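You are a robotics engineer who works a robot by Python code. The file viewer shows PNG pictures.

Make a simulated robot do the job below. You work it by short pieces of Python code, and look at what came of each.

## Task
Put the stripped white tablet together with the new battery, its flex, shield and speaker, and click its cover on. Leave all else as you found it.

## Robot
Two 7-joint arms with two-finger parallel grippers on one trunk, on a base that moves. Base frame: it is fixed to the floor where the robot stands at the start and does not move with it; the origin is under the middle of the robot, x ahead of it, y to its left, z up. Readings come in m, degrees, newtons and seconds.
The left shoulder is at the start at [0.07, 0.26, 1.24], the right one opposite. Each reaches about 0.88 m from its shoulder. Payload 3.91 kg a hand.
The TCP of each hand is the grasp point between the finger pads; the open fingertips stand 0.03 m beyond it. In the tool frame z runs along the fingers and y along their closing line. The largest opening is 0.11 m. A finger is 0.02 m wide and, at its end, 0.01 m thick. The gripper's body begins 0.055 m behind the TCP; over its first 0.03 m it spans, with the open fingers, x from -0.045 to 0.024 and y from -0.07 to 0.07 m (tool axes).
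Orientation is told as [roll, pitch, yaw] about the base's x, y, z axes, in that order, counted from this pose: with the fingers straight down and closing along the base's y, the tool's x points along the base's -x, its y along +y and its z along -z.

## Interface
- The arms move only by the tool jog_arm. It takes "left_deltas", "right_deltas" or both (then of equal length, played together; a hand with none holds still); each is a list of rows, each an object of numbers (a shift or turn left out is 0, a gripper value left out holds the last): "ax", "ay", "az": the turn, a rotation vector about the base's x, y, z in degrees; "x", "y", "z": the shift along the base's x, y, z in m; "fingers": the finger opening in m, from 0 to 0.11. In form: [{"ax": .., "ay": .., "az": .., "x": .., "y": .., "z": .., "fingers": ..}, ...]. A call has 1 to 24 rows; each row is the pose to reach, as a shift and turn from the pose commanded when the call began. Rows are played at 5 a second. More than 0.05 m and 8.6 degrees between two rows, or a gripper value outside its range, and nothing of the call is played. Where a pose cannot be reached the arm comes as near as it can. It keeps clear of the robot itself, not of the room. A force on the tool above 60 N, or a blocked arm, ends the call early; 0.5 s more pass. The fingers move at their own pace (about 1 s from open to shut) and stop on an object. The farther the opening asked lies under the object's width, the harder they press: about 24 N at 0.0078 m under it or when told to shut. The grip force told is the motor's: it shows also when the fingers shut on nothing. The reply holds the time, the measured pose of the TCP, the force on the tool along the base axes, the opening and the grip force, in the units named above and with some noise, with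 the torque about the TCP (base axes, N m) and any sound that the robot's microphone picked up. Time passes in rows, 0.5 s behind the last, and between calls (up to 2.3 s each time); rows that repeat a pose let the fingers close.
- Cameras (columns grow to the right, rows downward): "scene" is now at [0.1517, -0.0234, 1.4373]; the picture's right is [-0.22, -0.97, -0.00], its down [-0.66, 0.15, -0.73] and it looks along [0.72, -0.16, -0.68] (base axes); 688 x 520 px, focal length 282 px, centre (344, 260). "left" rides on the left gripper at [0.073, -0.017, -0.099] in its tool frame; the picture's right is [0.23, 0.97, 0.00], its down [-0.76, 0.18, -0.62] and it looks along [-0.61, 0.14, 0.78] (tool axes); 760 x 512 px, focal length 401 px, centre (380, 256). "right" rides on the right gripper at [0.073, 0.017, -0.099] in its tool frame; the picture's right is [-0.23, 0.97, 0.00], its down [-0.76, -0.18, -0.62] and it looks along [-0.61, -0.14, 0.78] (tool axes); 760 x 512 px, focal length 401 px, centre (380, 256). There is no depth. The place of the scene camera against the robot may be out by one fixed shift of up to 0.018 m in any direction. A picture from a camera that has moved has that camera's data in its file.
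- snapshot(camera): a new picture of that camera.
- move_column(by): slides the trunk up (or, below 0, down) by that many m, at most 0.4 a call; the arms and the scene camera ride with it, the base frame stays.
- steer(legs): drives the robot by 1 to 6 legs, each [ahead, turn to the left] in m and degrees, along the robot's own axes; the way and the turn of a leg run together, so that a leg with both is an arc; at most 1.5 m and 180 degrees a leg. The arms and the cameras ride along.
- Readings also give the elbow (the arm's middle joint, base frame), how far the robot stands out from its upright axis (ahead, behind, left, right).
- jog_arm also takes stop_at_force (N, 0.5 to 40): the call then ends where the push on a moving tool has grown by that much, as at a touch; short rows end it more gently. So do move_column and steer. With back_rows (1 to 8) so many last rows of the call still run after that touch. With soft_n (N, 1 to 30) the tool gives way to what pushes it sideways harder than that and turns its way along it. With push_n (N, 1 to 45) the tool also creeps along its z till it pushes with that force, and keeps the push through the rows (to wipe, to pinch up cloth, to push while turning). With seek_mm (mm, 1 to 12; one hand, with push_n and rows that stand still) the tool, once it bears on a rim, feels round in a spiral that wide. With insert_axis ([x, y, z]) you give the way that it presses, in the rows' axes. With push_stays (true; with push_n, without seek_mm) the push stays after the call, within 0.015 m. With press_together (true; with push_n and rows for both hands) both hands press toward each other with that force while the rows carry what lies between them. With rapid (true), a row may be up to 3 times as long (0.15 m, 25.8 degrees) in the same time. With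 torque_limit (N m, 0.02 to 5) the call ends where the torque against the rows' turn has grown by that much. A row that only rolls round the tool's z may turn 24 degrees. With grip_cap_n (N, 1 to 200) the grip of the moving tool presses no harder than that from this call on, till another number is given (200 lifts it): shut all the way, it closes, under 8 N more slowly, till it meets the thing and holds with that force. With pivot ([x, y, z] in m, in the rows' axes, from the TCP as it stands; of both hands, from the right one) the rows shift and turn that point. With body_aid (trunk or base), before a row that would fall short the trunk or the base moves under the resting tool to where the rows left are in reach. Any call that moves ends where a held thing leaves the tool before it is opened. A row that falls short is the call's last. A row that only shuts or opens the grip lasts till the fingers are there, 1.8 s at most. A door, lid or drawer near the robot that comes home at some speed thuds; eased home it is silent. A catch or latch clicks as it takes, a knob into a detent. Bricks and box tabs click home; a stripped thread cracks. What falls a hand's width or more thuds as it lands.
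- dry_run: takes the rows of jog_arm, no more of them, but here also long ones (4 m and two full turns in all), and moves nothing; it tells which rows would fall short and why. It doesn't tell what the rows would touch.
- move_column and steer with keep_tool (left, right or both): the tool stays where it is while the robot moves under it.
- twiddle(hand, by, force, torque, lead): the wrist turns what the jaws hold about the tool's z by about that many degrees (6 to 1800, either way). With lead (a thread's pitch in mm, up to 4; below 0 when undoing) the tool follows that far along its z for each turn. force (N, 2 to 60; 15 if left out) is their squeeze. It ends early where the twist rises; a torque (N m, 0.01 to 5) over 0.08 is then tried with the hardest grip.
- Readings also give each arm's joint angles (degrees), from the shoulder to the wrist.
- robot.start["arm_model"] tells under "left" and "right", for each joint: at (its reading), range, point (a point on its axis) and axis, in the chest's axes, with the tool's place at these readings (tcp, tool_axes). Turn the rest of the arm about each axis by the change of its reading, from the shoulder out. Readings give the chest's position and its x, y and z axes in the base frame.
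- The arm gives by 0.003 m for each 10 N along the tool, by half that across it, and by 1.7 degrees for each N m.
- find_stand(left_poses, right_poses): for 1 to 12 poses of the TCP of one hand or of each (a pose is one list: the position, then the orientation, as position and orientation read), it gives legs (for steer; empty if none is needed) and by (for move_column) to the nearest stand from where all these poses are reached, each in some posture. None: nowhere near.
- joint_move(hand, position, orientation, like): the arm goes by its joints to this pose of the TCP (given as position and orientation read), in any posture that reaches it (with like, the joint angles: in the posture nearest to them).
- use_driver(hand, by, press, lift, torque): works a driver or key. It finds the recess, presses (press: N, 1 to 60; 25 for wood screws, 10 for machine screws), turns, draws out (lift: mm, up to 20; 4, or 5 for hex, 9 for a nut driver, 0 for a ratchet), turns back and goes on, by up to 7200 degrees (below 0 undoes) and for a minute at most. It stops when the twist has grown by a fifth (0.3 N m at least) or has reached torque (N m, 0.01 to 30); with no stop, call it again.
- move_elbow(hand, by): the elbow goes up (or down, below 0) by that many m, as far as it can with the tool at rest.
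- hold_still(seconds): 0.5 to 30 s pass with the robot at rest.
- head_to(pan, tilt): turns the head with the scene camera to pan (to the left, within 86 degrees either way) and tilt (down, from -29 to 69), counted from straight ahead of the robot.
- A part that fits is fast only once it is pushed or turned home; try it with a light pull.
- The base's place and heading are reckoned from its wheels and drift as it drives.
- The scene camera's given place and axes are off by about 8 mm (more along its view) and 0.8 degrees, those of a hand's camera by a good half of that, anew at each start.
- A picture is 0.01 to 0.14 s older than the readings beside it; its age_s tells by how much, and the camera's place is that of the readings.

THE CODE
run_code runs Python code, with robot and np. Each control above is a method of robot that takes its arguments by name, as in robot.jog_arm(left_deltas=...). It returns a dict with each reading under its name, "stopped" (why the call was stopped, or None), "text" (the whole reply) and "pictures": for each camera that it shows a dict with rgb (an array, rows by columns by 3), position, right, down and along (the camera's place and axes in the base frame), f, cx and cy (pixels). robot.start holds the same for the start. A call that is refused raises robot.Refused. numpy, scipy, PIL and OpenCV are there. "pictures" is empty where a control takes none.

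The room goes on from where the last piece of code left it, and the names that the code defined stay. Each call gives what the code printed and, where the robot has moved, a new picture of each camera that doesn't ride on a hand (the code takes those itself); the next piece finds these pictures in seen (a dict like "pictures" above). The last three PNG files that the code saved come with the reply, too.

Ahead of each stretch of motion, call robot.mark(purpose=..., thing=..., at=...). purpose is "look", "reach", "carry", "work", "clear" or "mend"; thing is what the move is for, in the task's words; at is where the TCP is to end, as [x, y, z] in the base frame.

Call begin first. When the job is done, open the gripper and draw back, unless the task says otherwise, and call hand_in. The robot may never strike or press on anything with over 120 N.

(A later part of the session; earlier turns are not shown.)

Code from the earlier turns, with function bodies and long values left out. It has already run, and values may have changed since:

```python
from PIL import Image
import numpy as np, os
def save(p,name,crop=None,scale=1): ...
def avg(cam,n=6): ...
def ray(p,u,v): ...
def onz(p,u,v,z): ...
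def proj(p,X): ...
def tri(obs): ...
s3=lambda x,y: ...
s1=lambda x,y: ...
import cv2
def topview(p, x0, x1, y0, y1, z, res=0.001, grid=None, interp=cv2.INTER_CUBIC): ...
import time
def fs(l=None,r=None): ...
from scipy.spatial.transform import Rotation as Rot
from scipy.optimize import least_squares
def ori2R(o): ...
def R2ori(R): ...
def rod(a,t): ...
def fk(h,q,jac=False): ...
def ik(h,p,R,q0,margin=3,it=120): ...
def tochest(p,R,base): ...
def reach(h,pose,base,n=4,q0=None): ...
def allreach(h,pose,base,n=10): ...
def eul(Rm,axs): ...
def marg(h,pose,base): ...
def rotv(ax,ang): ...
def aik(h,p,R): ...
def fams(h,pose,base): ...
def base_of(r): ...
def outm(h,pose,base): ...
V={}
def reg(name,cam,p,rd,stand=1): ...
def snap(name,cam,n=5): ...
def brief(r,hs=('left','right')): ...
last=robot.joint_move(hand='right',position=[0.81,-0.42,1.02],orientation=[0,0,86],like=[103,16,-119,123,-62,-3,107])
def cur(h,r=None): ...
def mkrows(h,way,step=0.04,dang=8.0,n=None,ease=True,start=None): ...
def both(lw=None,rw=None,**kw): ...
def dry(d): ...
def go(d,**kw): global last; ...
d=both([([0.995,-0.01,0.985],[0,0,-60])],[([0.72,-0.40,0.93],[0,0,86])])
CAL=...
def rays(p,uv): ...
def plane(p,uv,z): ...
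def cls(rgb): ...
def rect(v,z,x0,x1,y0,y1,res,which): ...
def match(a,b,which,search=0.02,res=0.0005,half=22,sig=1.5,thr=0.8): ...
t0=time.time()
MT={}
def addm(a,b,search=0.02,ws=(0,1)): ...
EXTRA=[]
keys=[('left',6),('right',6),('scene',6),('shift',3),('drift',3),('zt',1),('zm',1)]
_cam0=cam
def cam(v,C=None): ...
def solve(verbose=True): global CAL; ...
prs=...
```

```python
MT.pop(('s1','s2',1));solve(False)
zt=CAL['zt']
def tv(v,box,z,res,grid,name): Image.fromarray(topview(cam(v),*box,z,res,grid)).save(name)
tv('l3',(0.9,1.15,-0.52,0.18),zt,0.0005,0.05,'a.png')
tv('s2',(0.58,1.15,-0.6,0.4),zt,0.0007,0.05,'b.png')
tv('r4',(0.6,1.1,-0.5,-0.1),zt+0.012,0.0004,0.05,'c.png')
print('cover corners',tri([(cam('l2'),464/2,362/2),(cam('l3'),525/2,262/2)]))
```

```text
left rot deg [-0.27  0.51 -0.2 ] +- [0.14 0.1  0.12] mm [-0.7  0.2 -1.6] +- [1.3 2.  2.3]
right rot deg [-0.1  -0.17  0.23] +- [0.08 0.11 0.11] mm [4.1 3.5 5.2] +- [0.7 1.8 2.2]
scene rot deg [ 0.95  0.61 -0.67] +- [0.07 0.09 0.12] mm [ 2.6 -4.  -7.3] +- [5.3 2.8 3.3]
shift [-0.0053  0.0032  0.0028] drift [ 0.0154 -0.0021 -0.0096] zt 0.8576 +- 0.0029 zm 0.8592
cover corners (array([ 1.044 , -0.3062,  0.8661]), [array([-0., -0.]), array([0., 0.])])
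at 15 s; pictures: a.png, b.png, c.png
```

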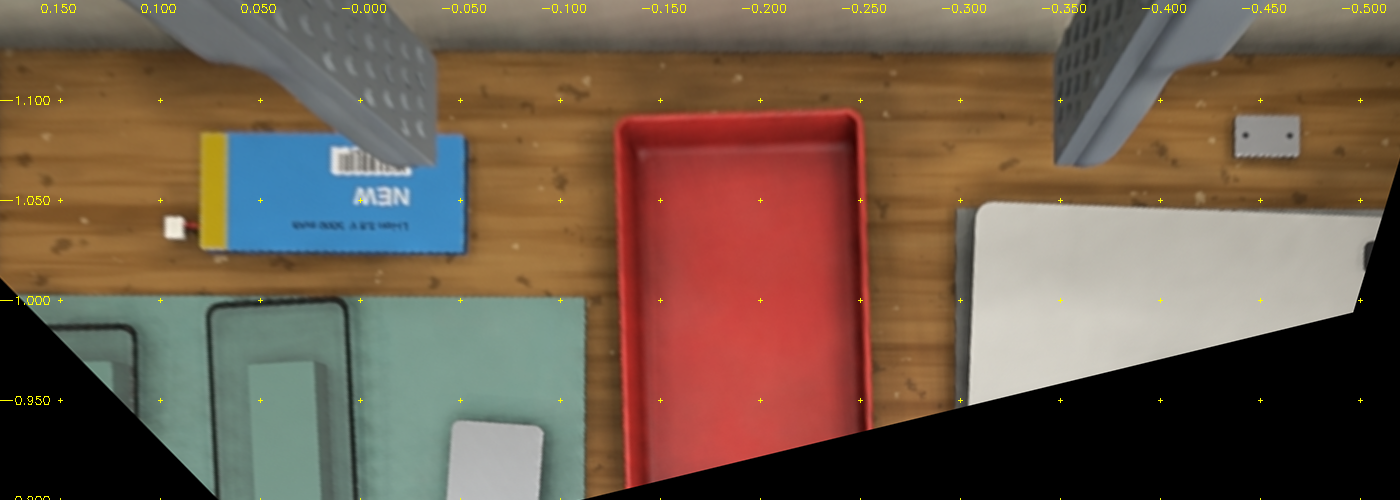

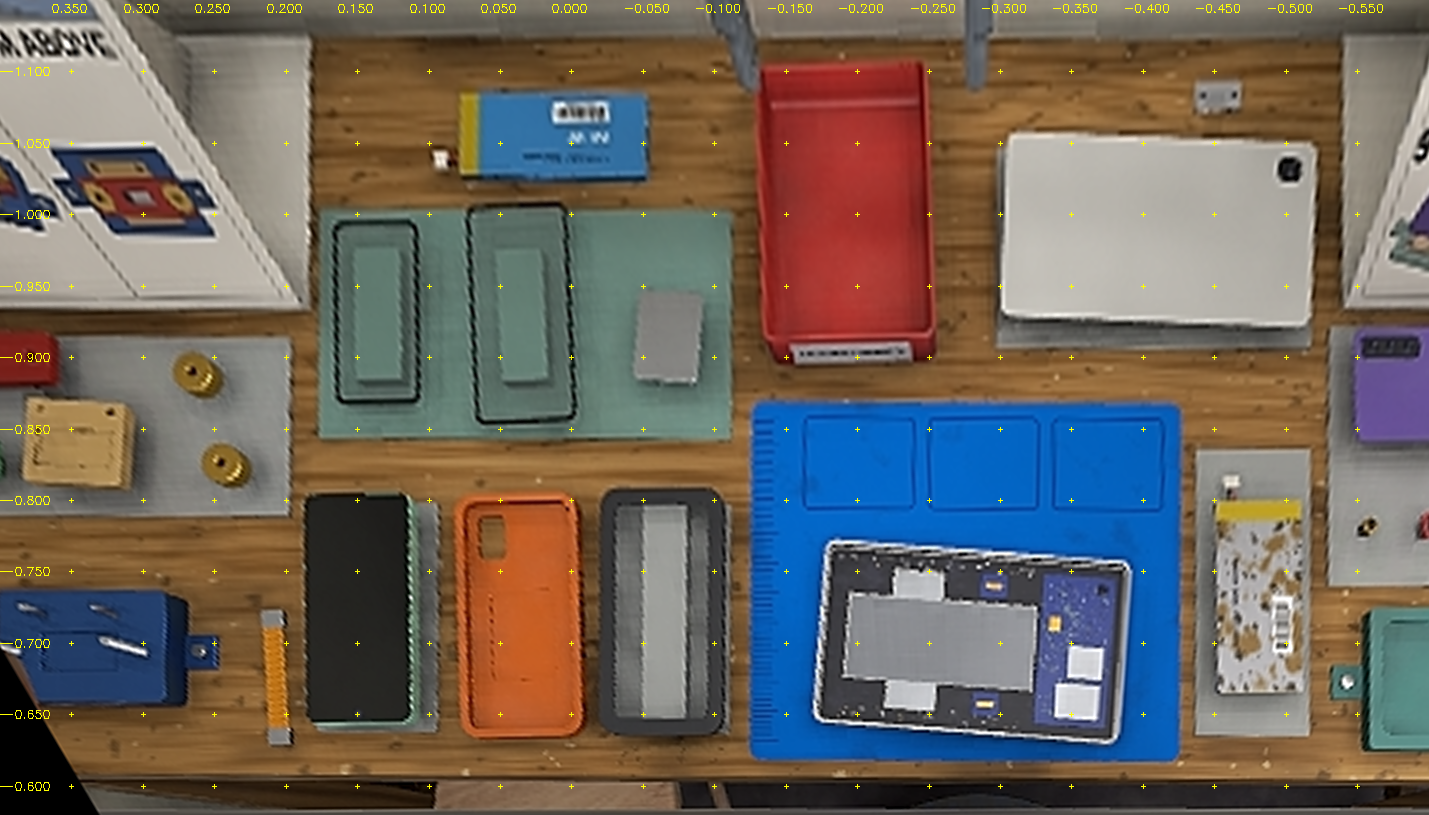

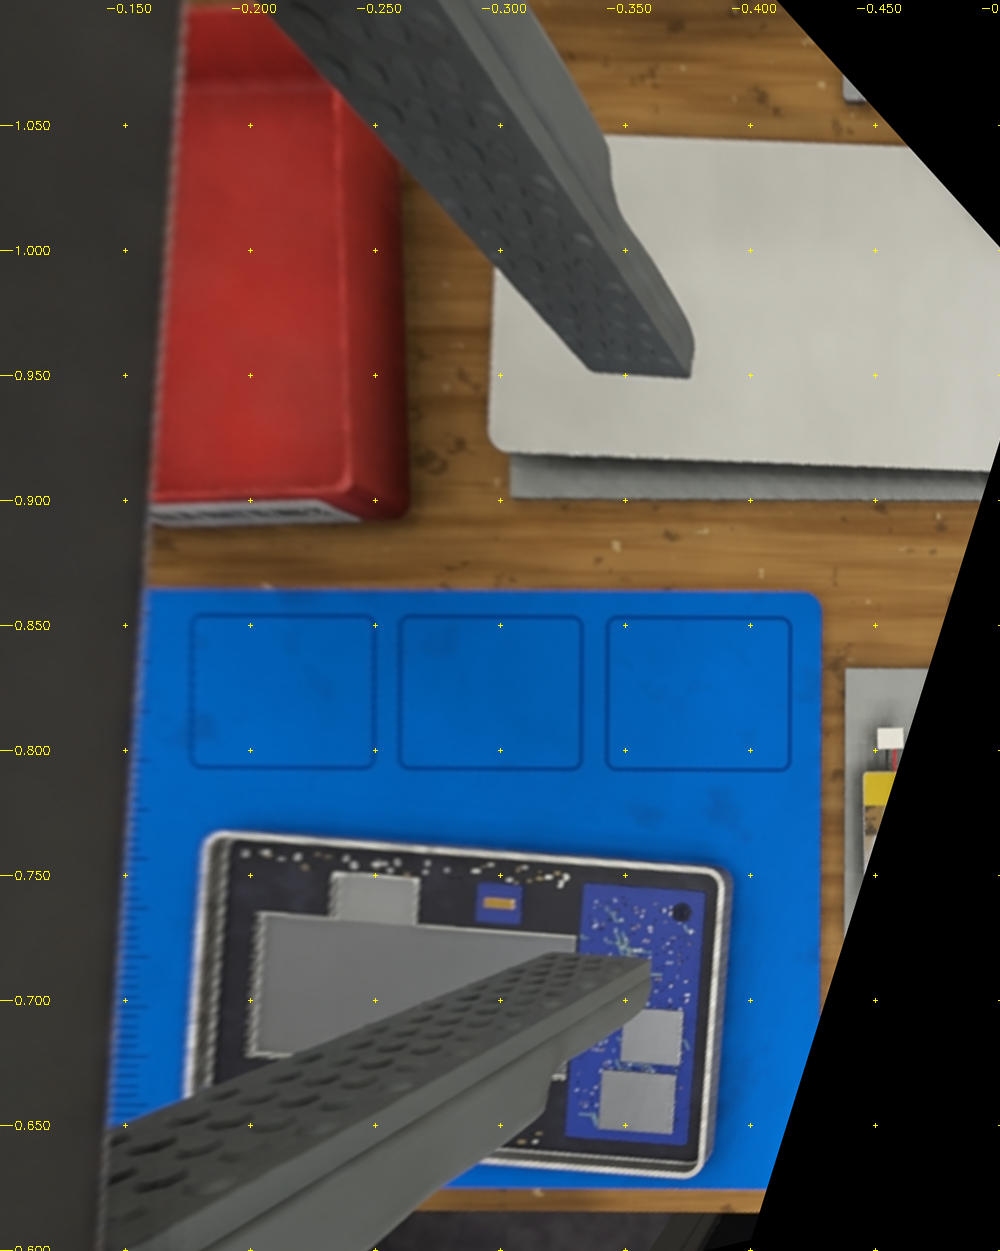

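```python
d=both([([1.01,-0.005,0.99],[0,0,-65])],[([0.73,-0.345,0.96],[0,0,86])]);dry(d)
robot.mark(purpose='reach',thing='new battery',at=[1.01,-0.005,0.99])
go(d)
snap('l5','left');snap('r5','right',8)
save(V['l5'],'l.png',None,2);save(V['r5'],'r.png',None,2)
tv('r5',(0.62,0.78,-0.41,-0.16),zt+0.008,0.00017,0.02,'c.png')
```

```text
10 rows: every row is in reach
t 17.3 stopped: None
  left [1.0087, -0.0049, 0.9919] [0.0, -0.2, -65.0] F [0.0, 0.3, -1.1] T [-0.01, 0.01, -0.01] open 0.11 grip 0.0 q [98.5, 24.5, -126.0, 76.4, -59.7, 14.9, 78.3]
  right [0.7313, -0.3417, 0.9588] [0.1, 0.0, 86.1] F [0.0, -0.5, 0.0] T [-0.01, 0.04, 0.0] open 0.11 grip 0.1 q [93.8, -1.0, -119.8, 124.8, -62.7, -13.2, 125.5]
  | left joints allow a turn about the tool's z of: [260.0, -100.0]
  | right joints allow a turn about the tool's z of: [40.0, -300.0]
  | chest position: [0.4022, -0.2864, 1.3261]
at 17 s; pictures: scene, l.png, r.png, c.png
```

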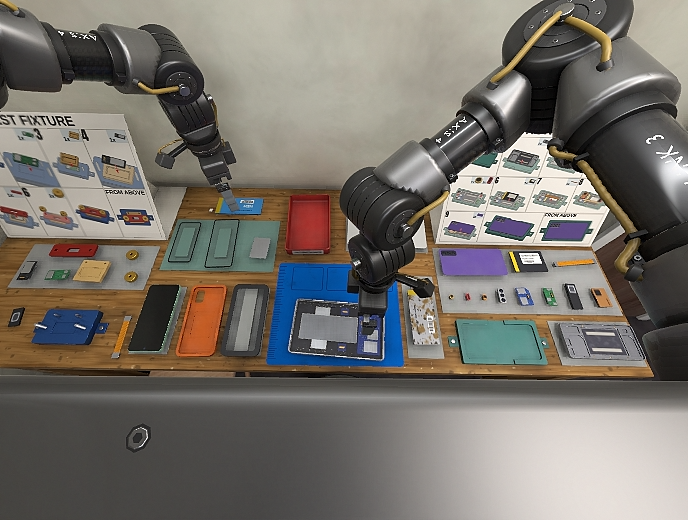

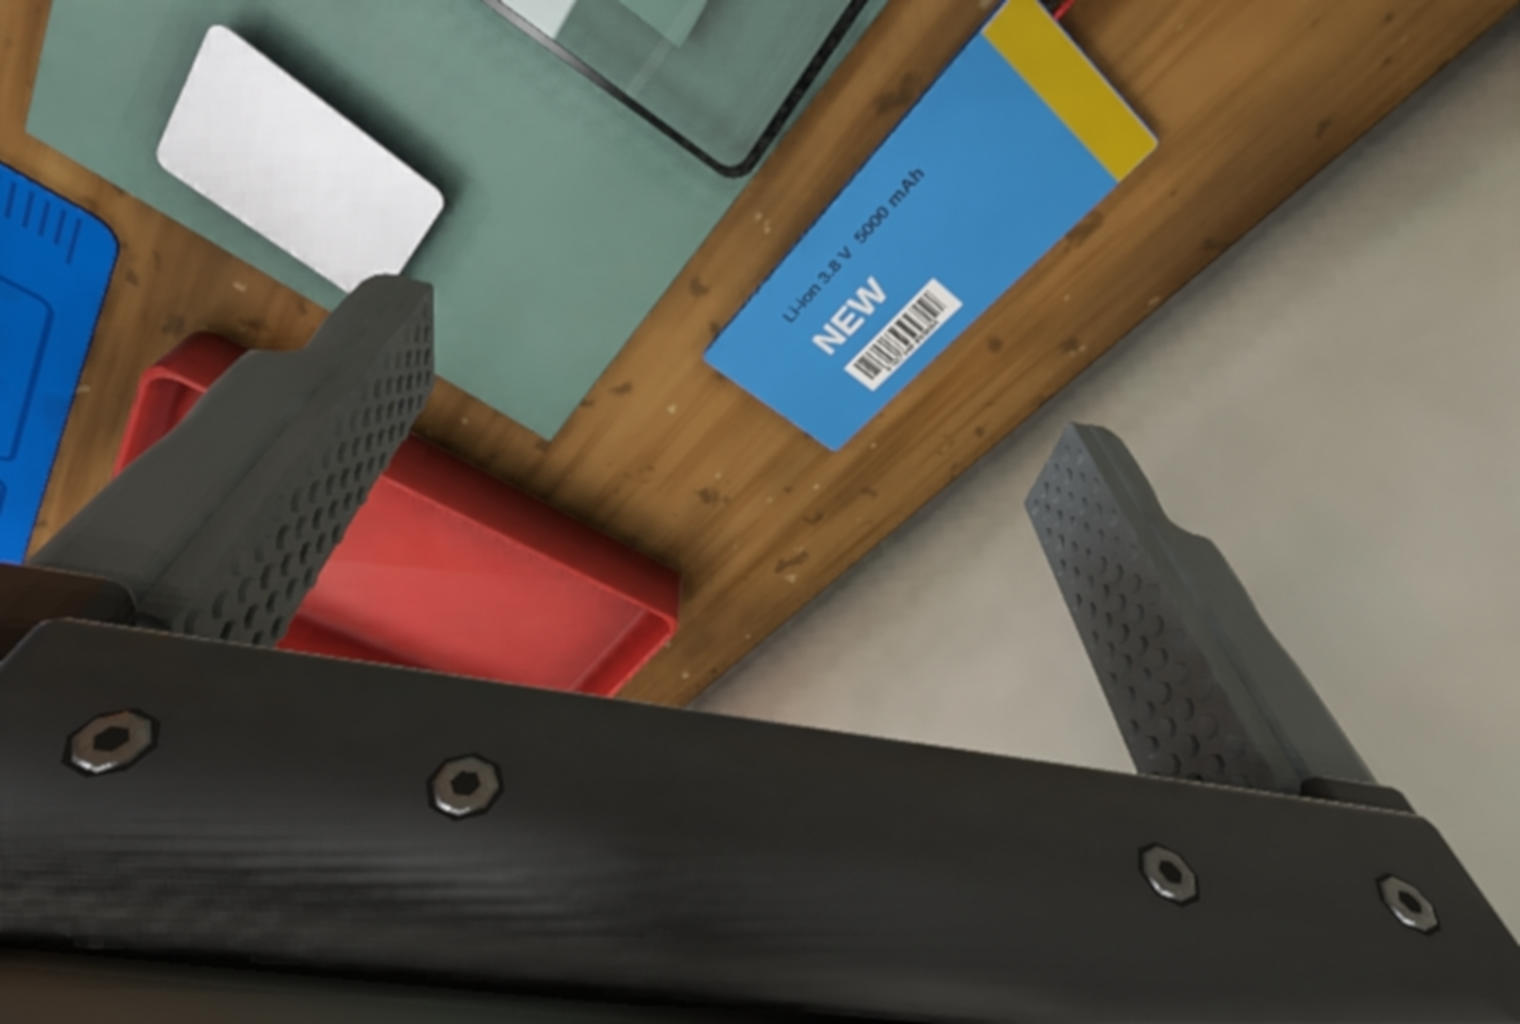

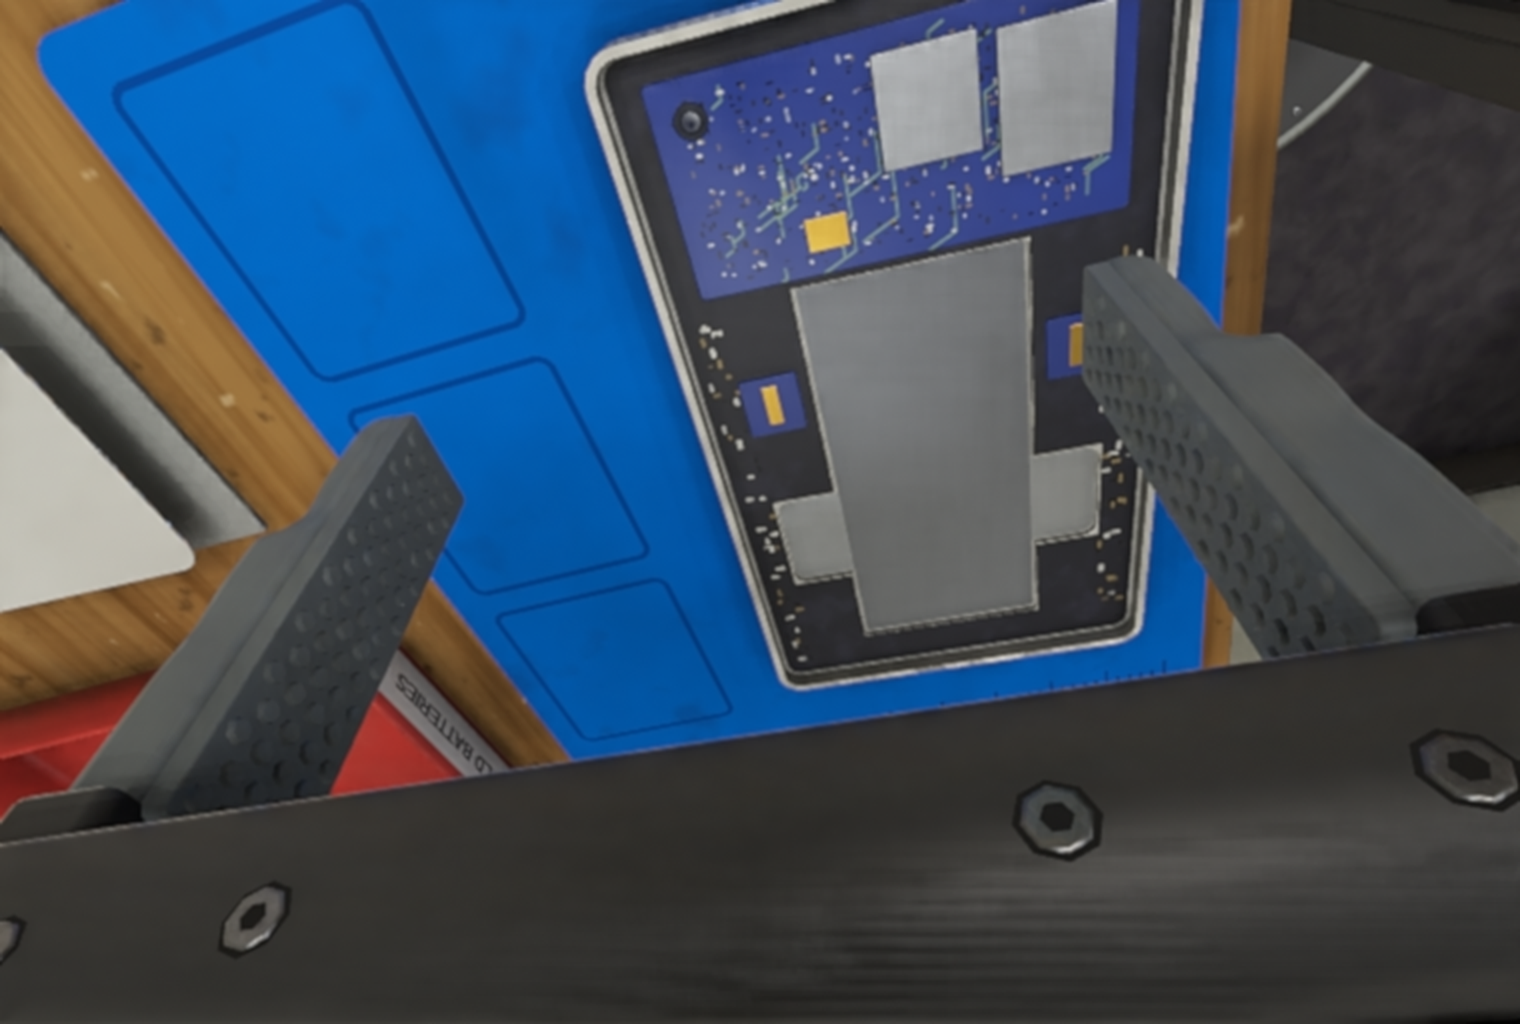

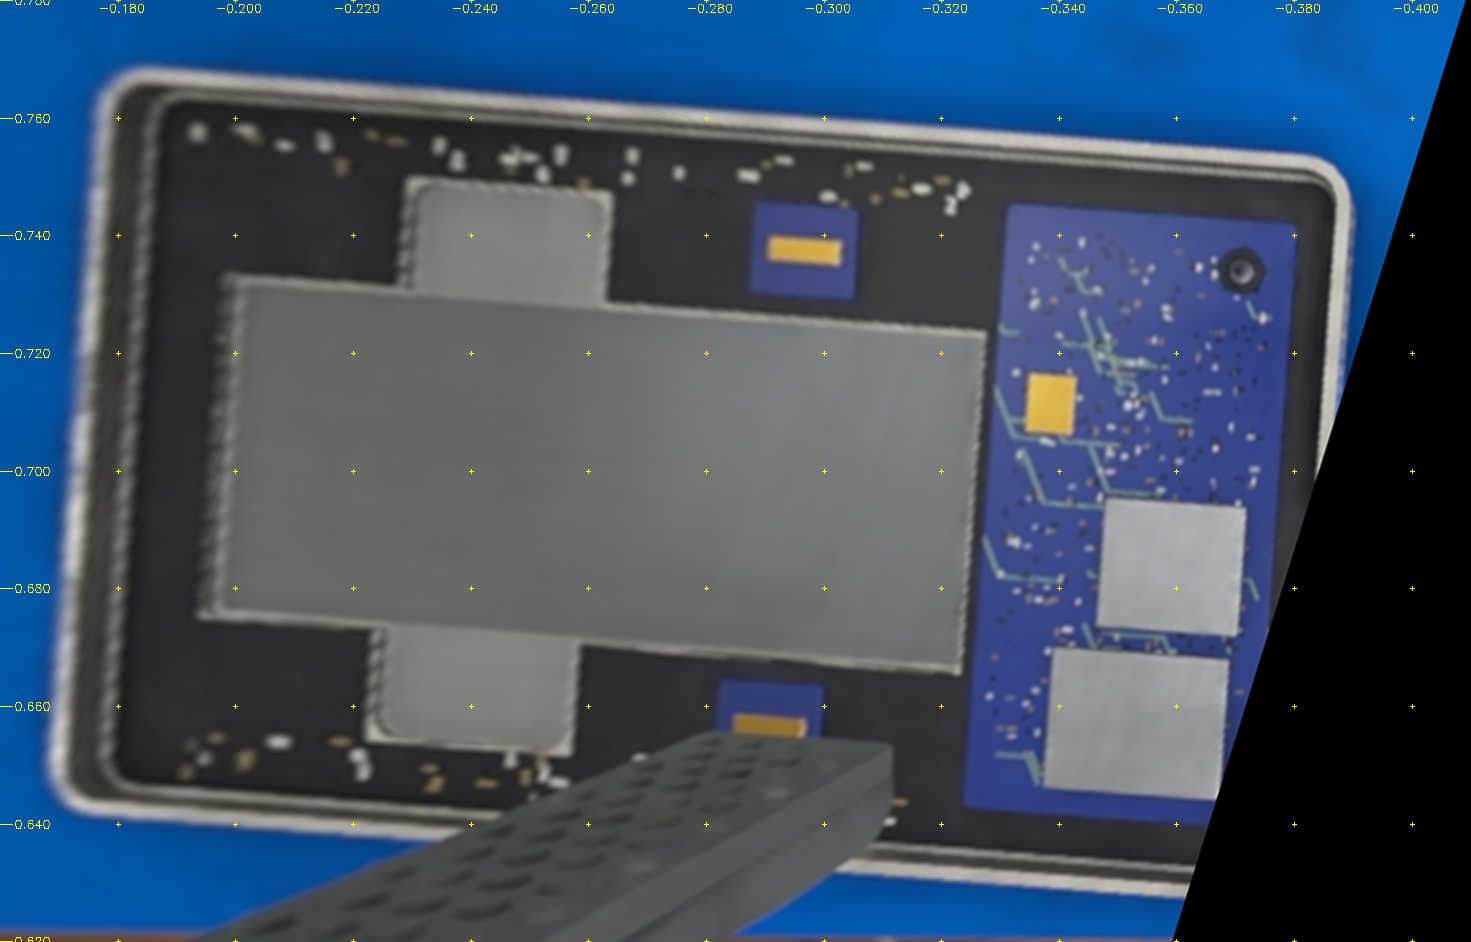

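```python
for a,b in [('l5','l3'),('l5','l2'),('l5','s2'),('l5','r4'),('r5','r4'),('r5','s2'),('r5','r0'),('r5','l5'),('r5','s4')]: addm(a,b,0.012)
solve();zt=CAL['zt']
p=avg('right',24);V['r5']['rgb']=p['rgb']
def enh(im,lo,hi,g=1): return (np.clip((im.astype(float)-lo)/(hi-lo),0,1)**g*255).astype(np.uint8)
im=topview(cam('r5'),0.62,0.78,-0.41,-0.16,zt+0.008,0.00017,0.02)
Image.fromarray(enh(im,20,80)).save('c.png')
Image.fromarray(enh(p['rgb'],10,110)).crop((340,200,620,360)).resize((1400,800),Image.LANCZOS).save('a.png')
save(p,'b.png',(300,0,600,180),5)
```

```text
left rot deg [-0.19  0.56 -0.22] +- [0.06 0.05 0.05] mm [-0.7  0.9 -1.4] +- [0.4 1.7 2.2]
right rot deg [-0.17 -0.13  0.23] +- [0.06 0.05 0.04] mm [3.8 3.2 5.5] +- [0.5 1.8 2.1]
scene rot deg [ 0.96  0.58 -0.71] +- [0.06 0.06 0.04] mm [ 2.7 -3.9 -7.4] +- [5.3 2.7 3.3]
shift [-0.0054  0.0029  0.003 ] drift [ 0.0149 -0.0024 -0.0092] zt 0.8573 +- 0.0027 zm 0.8589
('l2', 'l3', 0) 45 med mm 0.16; ('l3', 'r4', 0) 9 med mm 0.21; ('l2', 'r4', 0) 8 med mm 0.26; ('l3', 's2', 0) 40 med mm 0.36; ('l2', 's2', 0) 36 med mm 0.54; ('r4', 's2', 0) 39 med mm 0.49; ('r4', 's2', 1) 30 med mm 0.43; ('s2', 's4', 0) 44 med mm 0.29; ('s2', 's4', 1) 24 med mm 0.31; ('r0', 'r4', 1) 33 med mm 0.24; ('l0', 's1', 0) 6 med mm 0.95; ('r0', 's1', 1) 18 med mm 0.93; ('s0', 's1', 0) 43 med mm 0.6; ('s0', 's1', 1) 45 med mm 0.88; ('s1', 's2', 0) 6 med mm 1.05; ('l0', 's2', 0) 10 med mm 0.46; ('r0', 's2', 0) 6 med mm 1.46; ('r0', 's2', 1) 39 med mm 0.59; ('r2', 'r3', 0) 6 med mm 0.44; ('r3', 'l3', 0) 6 med mm 0.14; ('r3', 'r4', 0) 9 med mm 0.07; ('r4', 's4', 0) 37 med mm 0.63; ('r4', 's4', 1) 31 med mm 0.54; ('l3', 's4', 0) 42 med mm 0.38; ('l5', 'l3', 0) 31 med mm 0.14; ('l5', 'l2', 0) 25 med mm 0.18; ('l5', 's2', 0) 27 med mm 0.47; ('r5',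 'r4', 0) 14 med mm 0.17; ('r5', 'r4', 1) 17 med mm 0.13; ('r5', 's2', 0) 18 med mm 1.75; ('r5', 's2', 1) 32 med mm 0.39; ('r5', 'r0', 1) 8 med mm 0.16; ('r5', 's4', 0) 14 med mm 1.4; ('r5', 's4', 1) 32 med mm 0.63;
at 17 s; pictures: c.png, a.png, b.png
```

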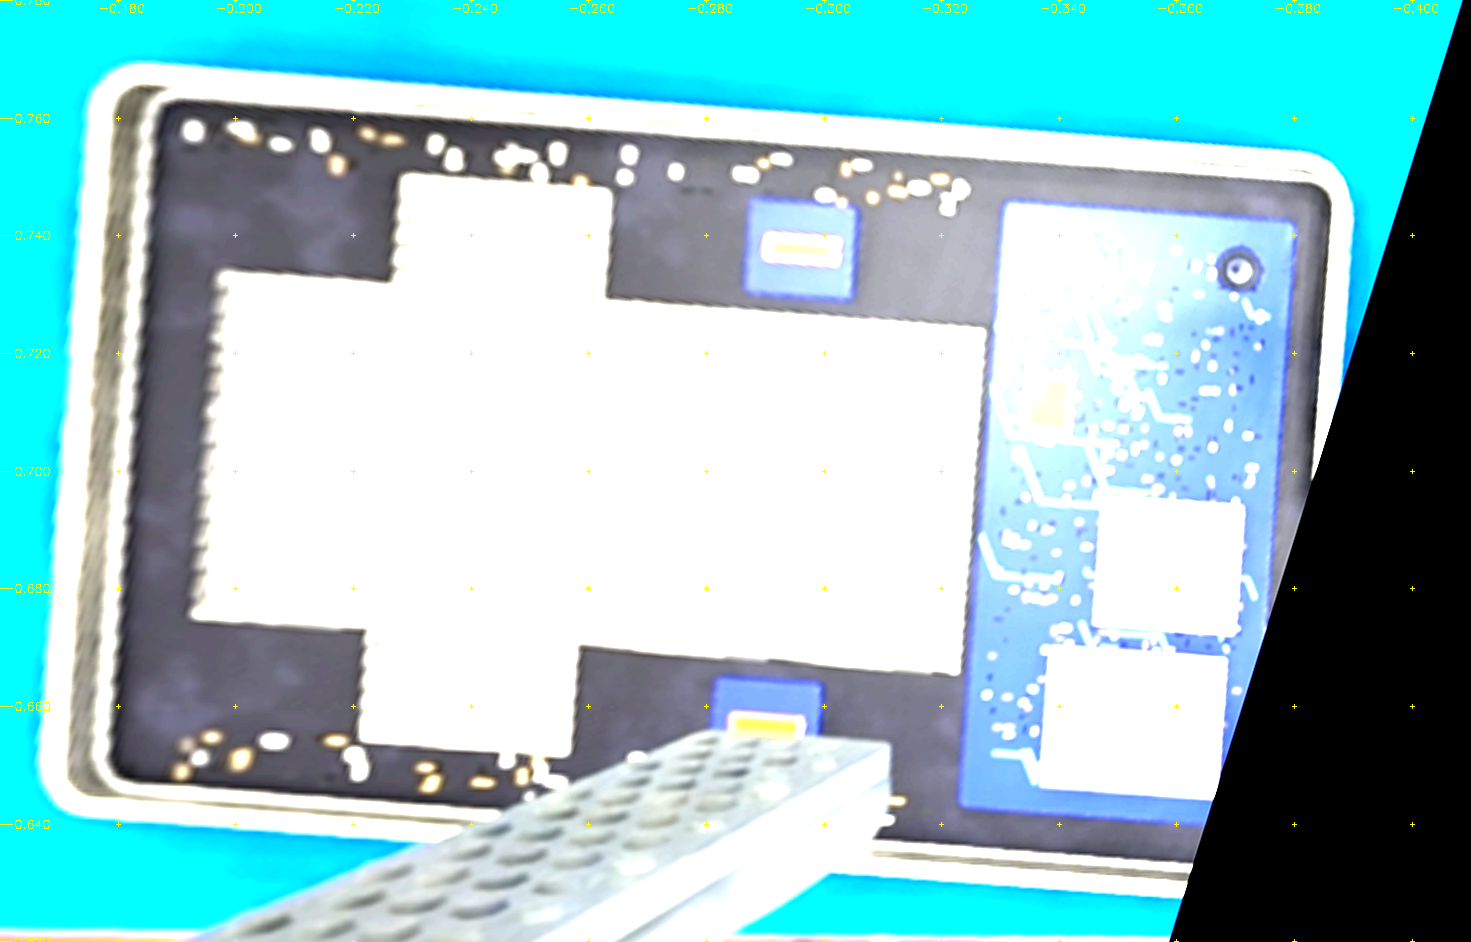

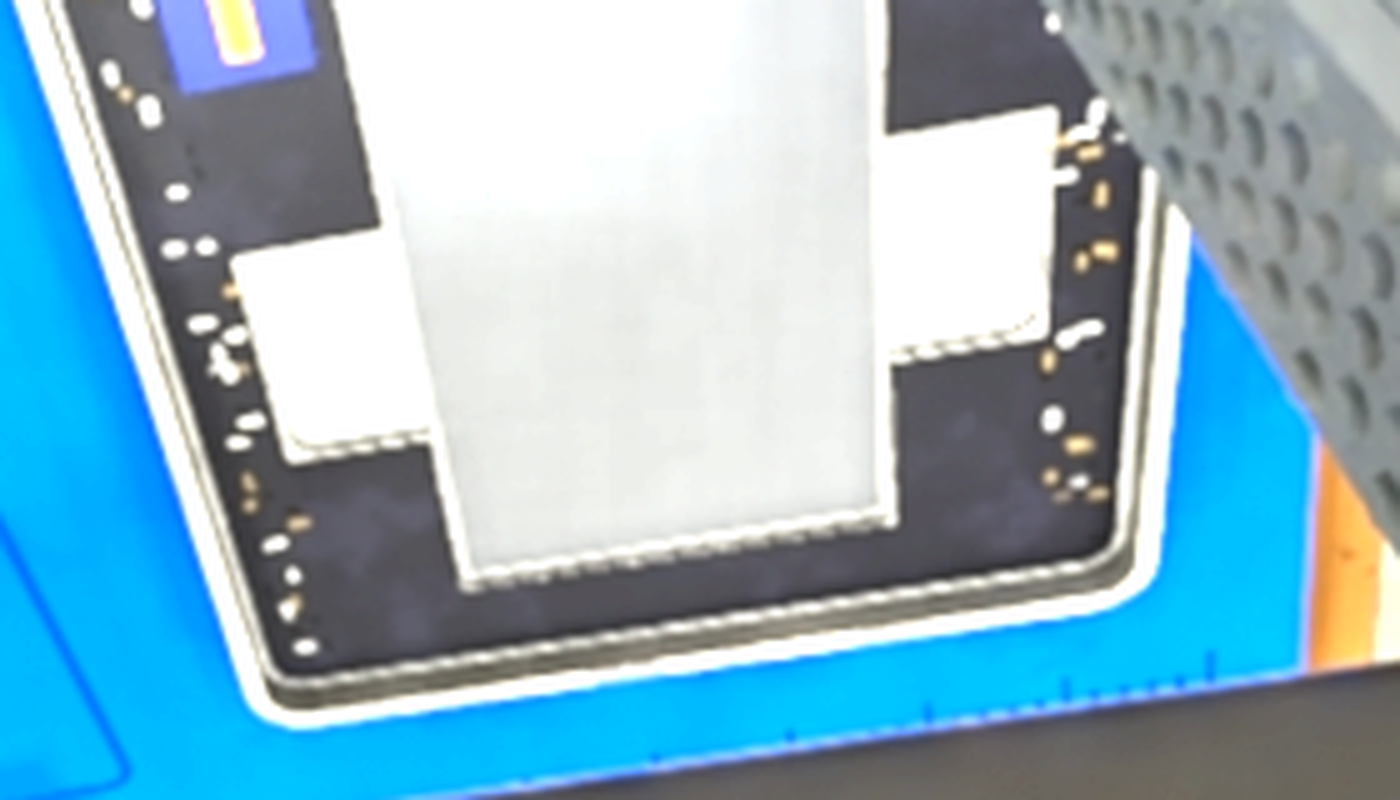

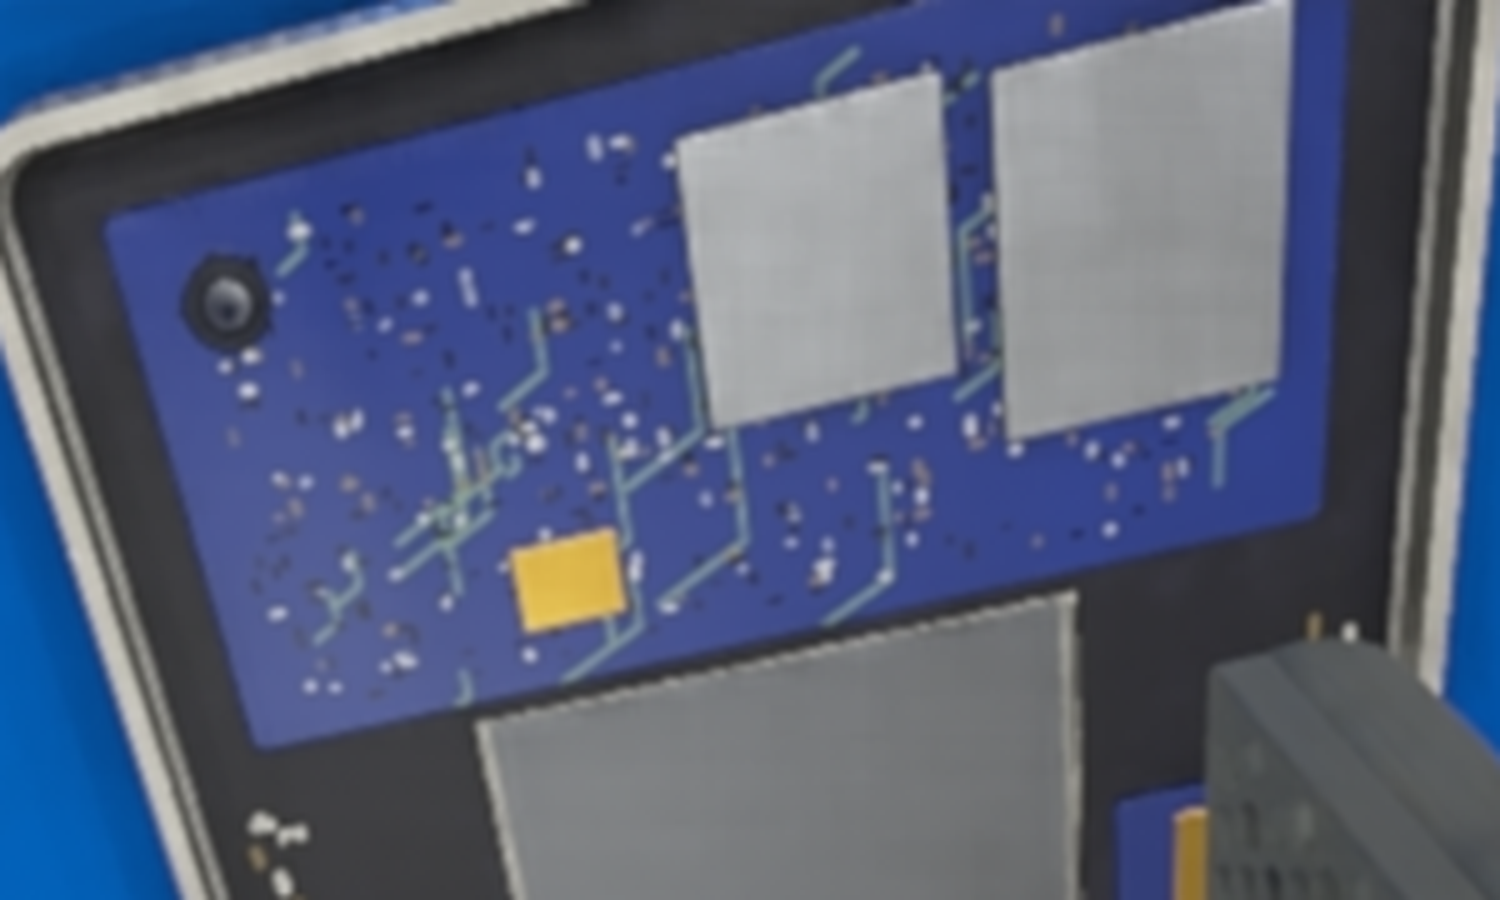

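```python
MOUNT={}
for h in('left','right'):
    Rs=[];ts=[]
    for k,p in V.items():
        if p['cam']!=h: continue
        tp,tR=cur(h,p['rd']);M=np.stack([p['right'],p['down'],p['along']],1)
        Rs.append(tR.T@M);ts.append(tR.T@(p['position']-tp))
    MOUNT[h]=(Rot.from_matrix(Rs).mean().as_matrix(),np.mean(ts,0));print(h,MOUNT[h][1],np.std(ts,0),MOUNT[h][0].T.tolist())
def toolcam(h,C=None,rgb=None):
    C=C or CAL;M,t=MOUNT[h];c=C[h];t=t+M@c[3:];M=M@Rot.from_rotvec(c[:3]).as_matrix()
    return dict(position=t,right=M[:,0],down=M[:,1],along=M[:,2],f=401.1,cx=380.,cy=256.,rgb=rgb)
def tool(v):
    p=V[v];M=np.stack([p['right'],p['down'],p['along']],1);Mm,t=MOUNT[p['cam']]
    R=Rot.from_matrix(M@Mm.T).as_matrix();return p['position']-R@t,R
def overlay(p,segs,name,crop=None,scale=2,col=(255,0,0)):
    crop=crop or (0,0,p['rgb'].shape[1],p['rgb'].shape[0])
    im=np.array(Image.fromarray(p['rgb']).crop(crop).resize((int((crop[2]-crop[0])*scale),int((crop[3]-crop[1])*scale)),Image.LANCZOS))
    for s in segs:
        uv=(proj(p,np.array(s))-crop[:2])*scale-0.5
        cv2.polylines(im,[np.round(uv*16).astype(np.int32)],False,col,1,cv2.LINE_AA,4)
    if name: Image.fromarray(im).save(name)
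    return im
def fsegs(op): return [[[0.01,s*op/2,-0.04],[0.01,s*op/2,0.03],[-0.01,s*op/2,0.03],[-0.01,s*op/2,-0.04]] for s in(1,-1)]
a=[overlay(toolcam('left',rgb=V['l3']['rgb']),fsegs(0.11),None,c,6) for c in((140,120,250,250),(490,190,600,320))]
b=[overlay(toolcam('right',rgb=V['r4']['rgb']),fsegs(0.11),None,c,6) for c in((140,190,250,320),(510,110,620,240))]
Image.fromarray(np.hstack(a)).save('a.png');Image.fromarray(np.hstack(b)).save('b.png')
def sweep(a,b,box,zs,res=0.0003):
    out=[]
    for z in zs:
        I=[topview(cam(v),*box,z,res).astype(np.float32).mean(2) for v in(a,b)]
        I=[cv2.GaussianBlur(i,(0,0),1.5)-cv2.GaussianBlur(i,(0,0),6) for i in I]
        out.append(np.corrcoef(I[0].ravel(),I[1].ravel())[0,1])
    return round(zs[int(np.argmax(out))],4),round(max(out),2)
zs=np.arange(0.855,0.88,0.00025)
print('pcb',sweep('r4','r5',(0.722,0.742,-0.378,-0.34),zs),sweep('r0','r5',(0.70,0.742,-0.378,-0.335),zs))
print('cans',sweep('r4','r5',(0.64,0.69,-0.372,-0.335),zs))
print('flex socket',sweep('r4','r5',(0.728,0.748,-0.31,-0.283),zs))
print('bits',sweep('r4','r5',(0.744,0.754,-0.326,-0.283),zs))
print('mat',sweep('r4','r5',(0.785,0.81,-0.36,-0.31),zs))
```

```text
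left [ 0.0737 -0.0169 -0.0996] [0.0004 0.0009 0.0007] [[0.2254818455513644, 0.9742473611392615, -0.0001289958785856693], [-0.7618369005286367, 0.17623859170965472, -0.6233333745156907], [-0.6072581611799641, 0.14064863349988035, 0.7819561928746044]]
right [ 0.074   0.0173 -0.0986] [0.0017 0.001  0.0011] [[-0.2269576125098418, 0.9739045796055817, -0.00033458497774524476], [-0.7606902077214225, -0.17748488400362672, -0.624379310857557], [-0.6081452540311165, -0.14145312217654998, 0.7811212224910642]]
pcb (np.float64(0.8637), np.float64(0.85)) (np.float64(0.8642), np.float64(0.69))
cans (np.float64(0.8642), np.float64(0.88))
flex socket (np.float64(0.863), np.float64(0.92))
bits (np.float64(0.8627), np.float64(0.96))
mat (np.float64(0.859), np.float64(0.98))
at 17 s; pictures: a.png, b.png
```

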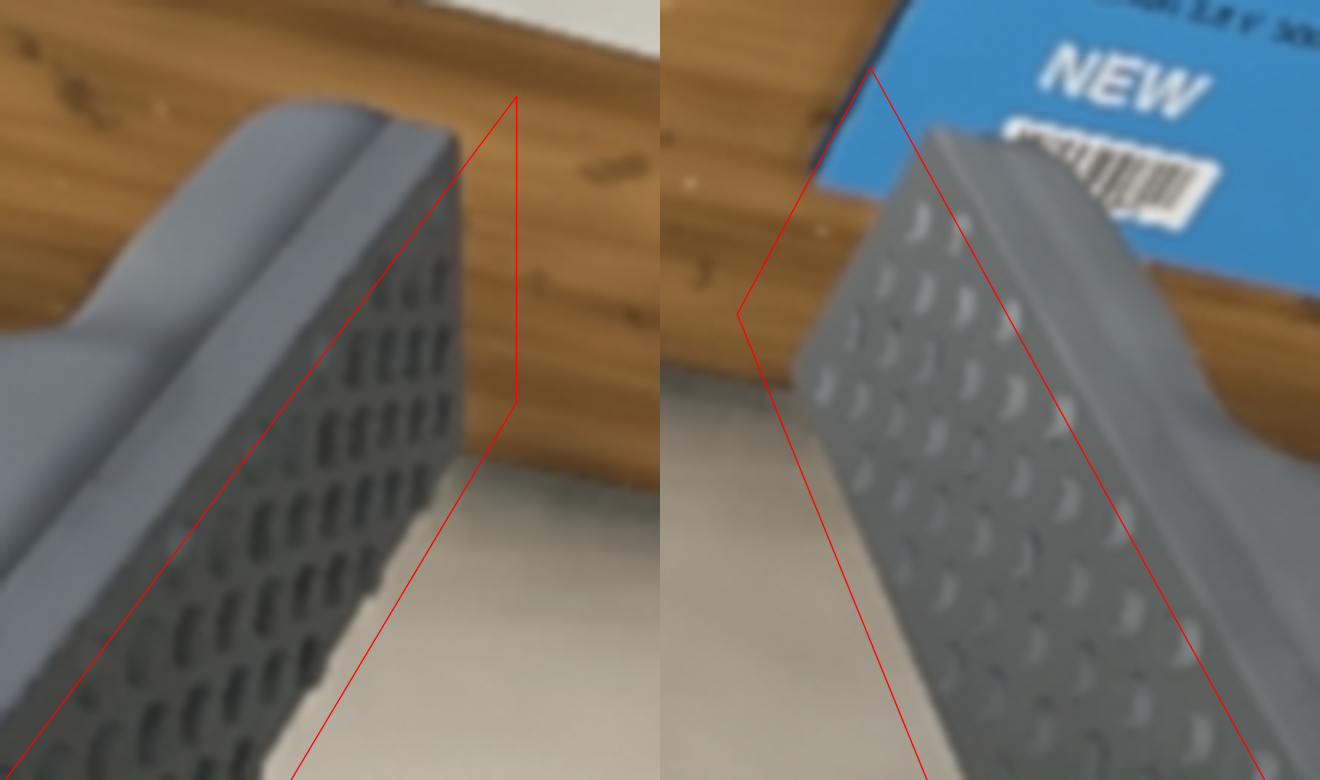

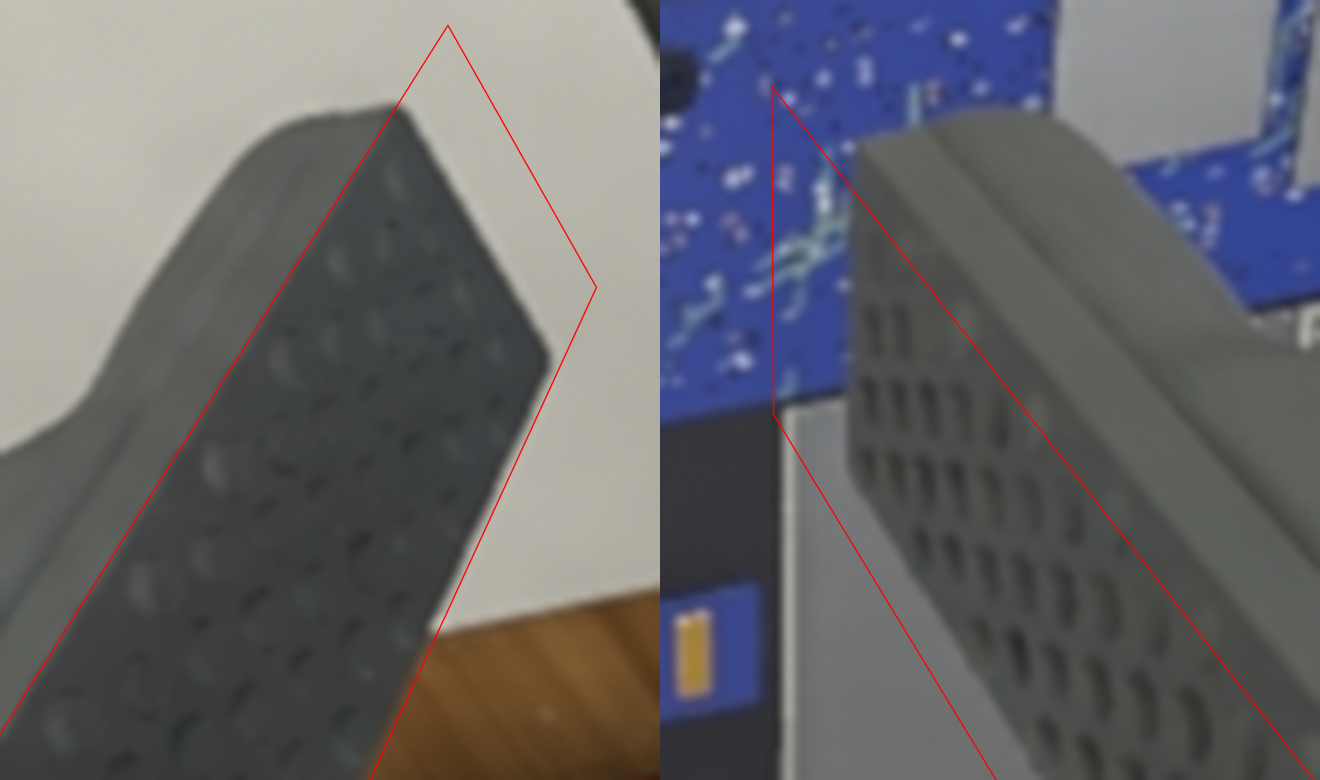

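```python
for i in range(4):
    s=robot.snapshot(camera='right');p=s['pictures']['right'];print(list(s.keys()),p['position'],p['along'],p['age_s'])
print(V['r5']['position'],V['r5']['along'])
for k,p in V.items():
    h=p['cam']
    if h=='scene':continue
    tp,tR=cur(h,p['rd']);print(k,tR.T@(p['position']-tp),tR.T@p['along'],tR.T@p['right'])
```

```text
['stopped', 'text', 'taken', 'pictures'] [ 0.709  -0.4145  1.0581] [ 0.1822  0.5961 -0.782 ] 0.048
['stopped', 'text', 'taken', 'pictures'] [ 0.709  -0.4145  1.0581] [ 0.1822  0.5961 -0.782 ] 0.048
['stopped', 'text', 'taken', 'pictures'] [ 0.709  -0.4145  1.0581] [ 0.1822  0.5961 -0.782 ] 0.048
['stopped', 'text', 'taken', 'pictures'] [ 0.709  -0.4145  1.0581] [ 0.1822  0.5961 -0.782 ] 0.048
[ 0.709  -0.4145  1.0581] [ 0.1822  0.5961 -0.782 ]
l0 [ 0.0739 -0.017  -0.0994] [-0.608   0.141   0.7813] [ 0.2251  0.9744 -0.0008]
r0 [ 0.0739  0.0156 -0.1002] [-0.6098 -0.1403  0.78  ] [-0.2273  0.9739 -0.0024]
l2 [ 0.0739 -0.0157 -0.0995] [-0.6072  0.141   0.7819] [ 0.2254  0.9742 -0.0006]
r2 [ 0.0766  0.0185 -0.0989] [-0.6082 -0.142   0.7809] [-0.2268  0.974   0.0004]
l3 [ 0.0731 -0.0167 -0.1006] [-0.6064  0.1408  0.7827] [ 0.2253  0.9742 -0.0006]
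r3 [ 0.0742  0.0168 -0.0979] [-0.6082 -0.141   0.7811] [-0.227   0.9739 -0.0008]
r4 [ 0.0713  0.018  -0.0971] [-0.6075 -0.1413  0.7817] [-0.2268  0.974  -0.0002]
l5 [ 0.0738 -0.0183 -0.0988] [-0.6075  0.1398  0.7819] [0.226  0.9741 0.0014]
r5 [ 0.0741  0.0175 -0.0993] [-0.6071 -0.1426  0.7818] [-0.2271  0.9739  0.0014]
at 17 s; pictures: none, as the robot has not moved
```

```python
def orth(r_,a_):
    a_=np.array(a_)/np.linalg.norm(a_);r_=np.array(r_);r_=r_-a_*(r_@a_);r_/=np.linalg.norm(r_);return np.stack([r_,np.cross(a_,r_),a_],1)
MOUNT['left']=(orth([0.2262,0.9741,0],[-0.6077,0.1411,0.7815]),np.array([0.0735,-0.017,-0.0993]))
MOUNT['right']=(orth([-0.2262,0.9741,0],[-0.6077,-0.1411,0.7815]),np.array([0.0735,0.017,-0.0993]))
FO=[('left',0.11,-1,1,(215.8,142.0)),('left',0.11,-1,-1,(217.2,195.0)),('left',0.11,1,1,(535.8,211.3)),('left',0.11,1,-1,(512.5,252.5)),
    ('right',0.11,-1,1,(207.0,207.3)),('right',0.11,-1,-1,(231.8,249.5)),('right',0.11,1,1,(543.0,135.0)),('right',0.11,1,-1,(541.3,188.3))]
keys.append(('fg',3));CAL['fg']=np.array([0.026,0.0105,0.0])
def fres(C):
    tz,w,dl=C['fg'];R_=[]
    for h,op,sy,sx,uv in FO: R_+=list((proj(toolcam(h,C),[sx*w,sy*(op/2+dl),tz])-uv)/0.7)
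    return R_+[(tz-0.028)/0.005,(w-0.0105)/0.002,dl/0.0005]
EXTRA.append(fres)
solve(False);print(CAL['fg'],np.round(fres(CAL),1))
for v,e in CAL['vp'].items():print(v,np.degrees(e[:3]).round(3),(e[3:]*1e3).round(2))
zt=CAL['zt']
```

```text
left rot deg [-0.1   0.58 -0.2 ] +- [0.05 0.05 0.04] mm [-1.1  1.  -0. ] +- [0.2 1.5 1.9]
right rot deg [-0.26 -0.11  0.23] +- [0.05 0.04 0.04] mm [3.1 1.6 6.6] +- [0.2 1.5 1.9]
scene rot deg [ 0.92  0.59 -0.69] +- [0.06 0.06 0.04] mm [ 2.9 -3.9 -7.2] +- [5.3 2.7 3.3]
shift [-0.0046  0.003   0.0021] drift [ 0.0151 -0.0028 -0.0088] zt 0.8560 +- 0.0024 zm 0.8575
[0.0233 0.0097 0.0011] [ 0.3  1.6 -0.7 -0.8 -0.   0.9  0.2  0.1 -0.1 -0.6  0.8  0.4 -1.  -1.3
  0.1  0.4 -0.9 -0.4  2.2]
l0 [-0.02   0.005 -0.002] [-0.01 -0.03 -0.01]
l2 [-0.017  0.046  0.018] [-0.31 -0.05 -0.15]
l3 [ 0.015 -0.023 -0.018] [ 0.06 -0.08  0.12]
l5 [ 0.012 -0.018  0.01 ] [ 0.11  0.07 -0.11]
r0 [-0.017  0.086  0.01 ] [-0.01  0.03 -0.23]
r2 [-0.01  -0.067 -0.054] [ 0.21 -0.12  0.08]
r3 [0.047 0.013 0.029] [-0.07  0.13  0.04]
r4 [ 0.022 -0.035  0.01 ] [-0.04 -0.15  0.21]
r5 [ 0.033  0.015 -0.002] [0.05 0.2  0.05]
s0 [-0.013 -0.002  0.006] [-0.01 -0.01 -0.  ]
s1 [ 0.009 -0.021 -0.01 ] [0.03 0.   0.05]
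s2 [-0.009  0.02  -0.002] [-0.04 -0.01 -0.04]
s4 [0.007 0.003 0.003] [ 0.02  0.01 -0.01]
at 17 s; pictures: none, as the robot has not moved
```

```python
zs=np.arange(0.853,0.88,0.00025)
print('bat top',sweep('l5','l3',(1.03,1.06,-0.03,0.04),zs),sweep('l5','l2',(1.03,1.056,-0.025,0.04),zs))
print('pcb',sweep('r4','r5',(0.722,0.742,-0.378,-0.34),zs),'bits',sweep('r4','r5',(0.744,0.754,-0.326,-0.283),zs),'mat',sweep('r4','r5',(0.785,0.81,-0.36,-0.31),zs))
from scipy.ndimage import map_coordinates
def fr(c,yaw):
    a=np.radians(yaw);return np.array(c,float),np.array([np.cos(a),np.sin(a),0]),np.array([-np.sin(a),np.cos(a),0])
def lview(p,c,yaw,hx,hy,res,name=None,grid=0.01,segs=(),lo=0,hi=255):
    # local top view: up = local x, left = local y
    c,ex,ey=fr(c,yaw);a=np.arange(hx,-hx,-res);b=np.arange(hy,-hy,-res);A,Bb=np.meshgrid(a,b,indexing='ij')
    uv=proj(p,c+A[...,None]*ex+Bb[...,None]*ey).astype(np.float32)
    im=enh(cv2.remap(p['rgb'],uv[...,0]-.5,uv[...,1]-.5,cv2.INTER_CUBIC),lo,hi).copy()
    if grid:
        for x in np.arange(-np.floor(hx/grid),np.floor(hx/grid)+1)*grid:
            r_=int(round((hx-x)/res));cv2.putText(im,'%d'%round(x*1e3),(2,r_+4),0,0.4,(255,255,0),1)
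            for y in np.arange(-np.floor(hy/grid),np.floor(hy/grid)+1)*grid:
                cv2.drawMarker(im,(int(round((hy-y)/res)),r_),(255,0,0),0,5,1)
        for y in np.arange(-np.floor(hy/grid),np.floor(hy/grid)+1)*grid: cv2.putText(im,'%d'%round(y*1e3),(int((hy-y)/res)-10,12),0,0.4,(255,255,0),1)
    for s in segs:
        s=np.array(s);cv2.polylines(im,[np.round(np.c_[(hy-s[:,1])/res,(hx-s[:,0])/res]*16).astype(np.int32)],False,(0,255,0),1,cv2.LINE_AA,4)
    if name:Image.fromarray(im).save(name)
    return im
def rc(cx_,cy_,hx,hy): return [[cx_+hx,cy_+hy],[cx_+hx,cy_-hy],[cx_-hx,cy_-hy],[cx_-hx,cy_+hy],[cx_+hx,cy_+hy]]
ims=[lview(cam(v),[1.053,0.013,0.860],0,0.04,0.1,0.00014) for v in('l5','l3')]
Image.fromarray(np.vstack(ims)).save('a.png')
ims=[lview(cam(v),[0.700,-0.262,0.8612],-4.2,0.07,0.13,0.00018) for v in('r5','r4')]
Image.fromarray(ims[0]).save('b.png');Image.fromarray(ims[1]).save('c.png')
```

```text
bat top (np.float64(0.8605), np.float64(0.92)) (np.float64(0.8605), np.float64(0.93))
pcb (np.float64(0.8622), np.float64(0.84)) bits (np.float64(0.8612), np.float64(0.96)) mat (np.float64(0.8575), np.float64(0.98))
at 17 s; pictures: a.png, b.png, c.png
```

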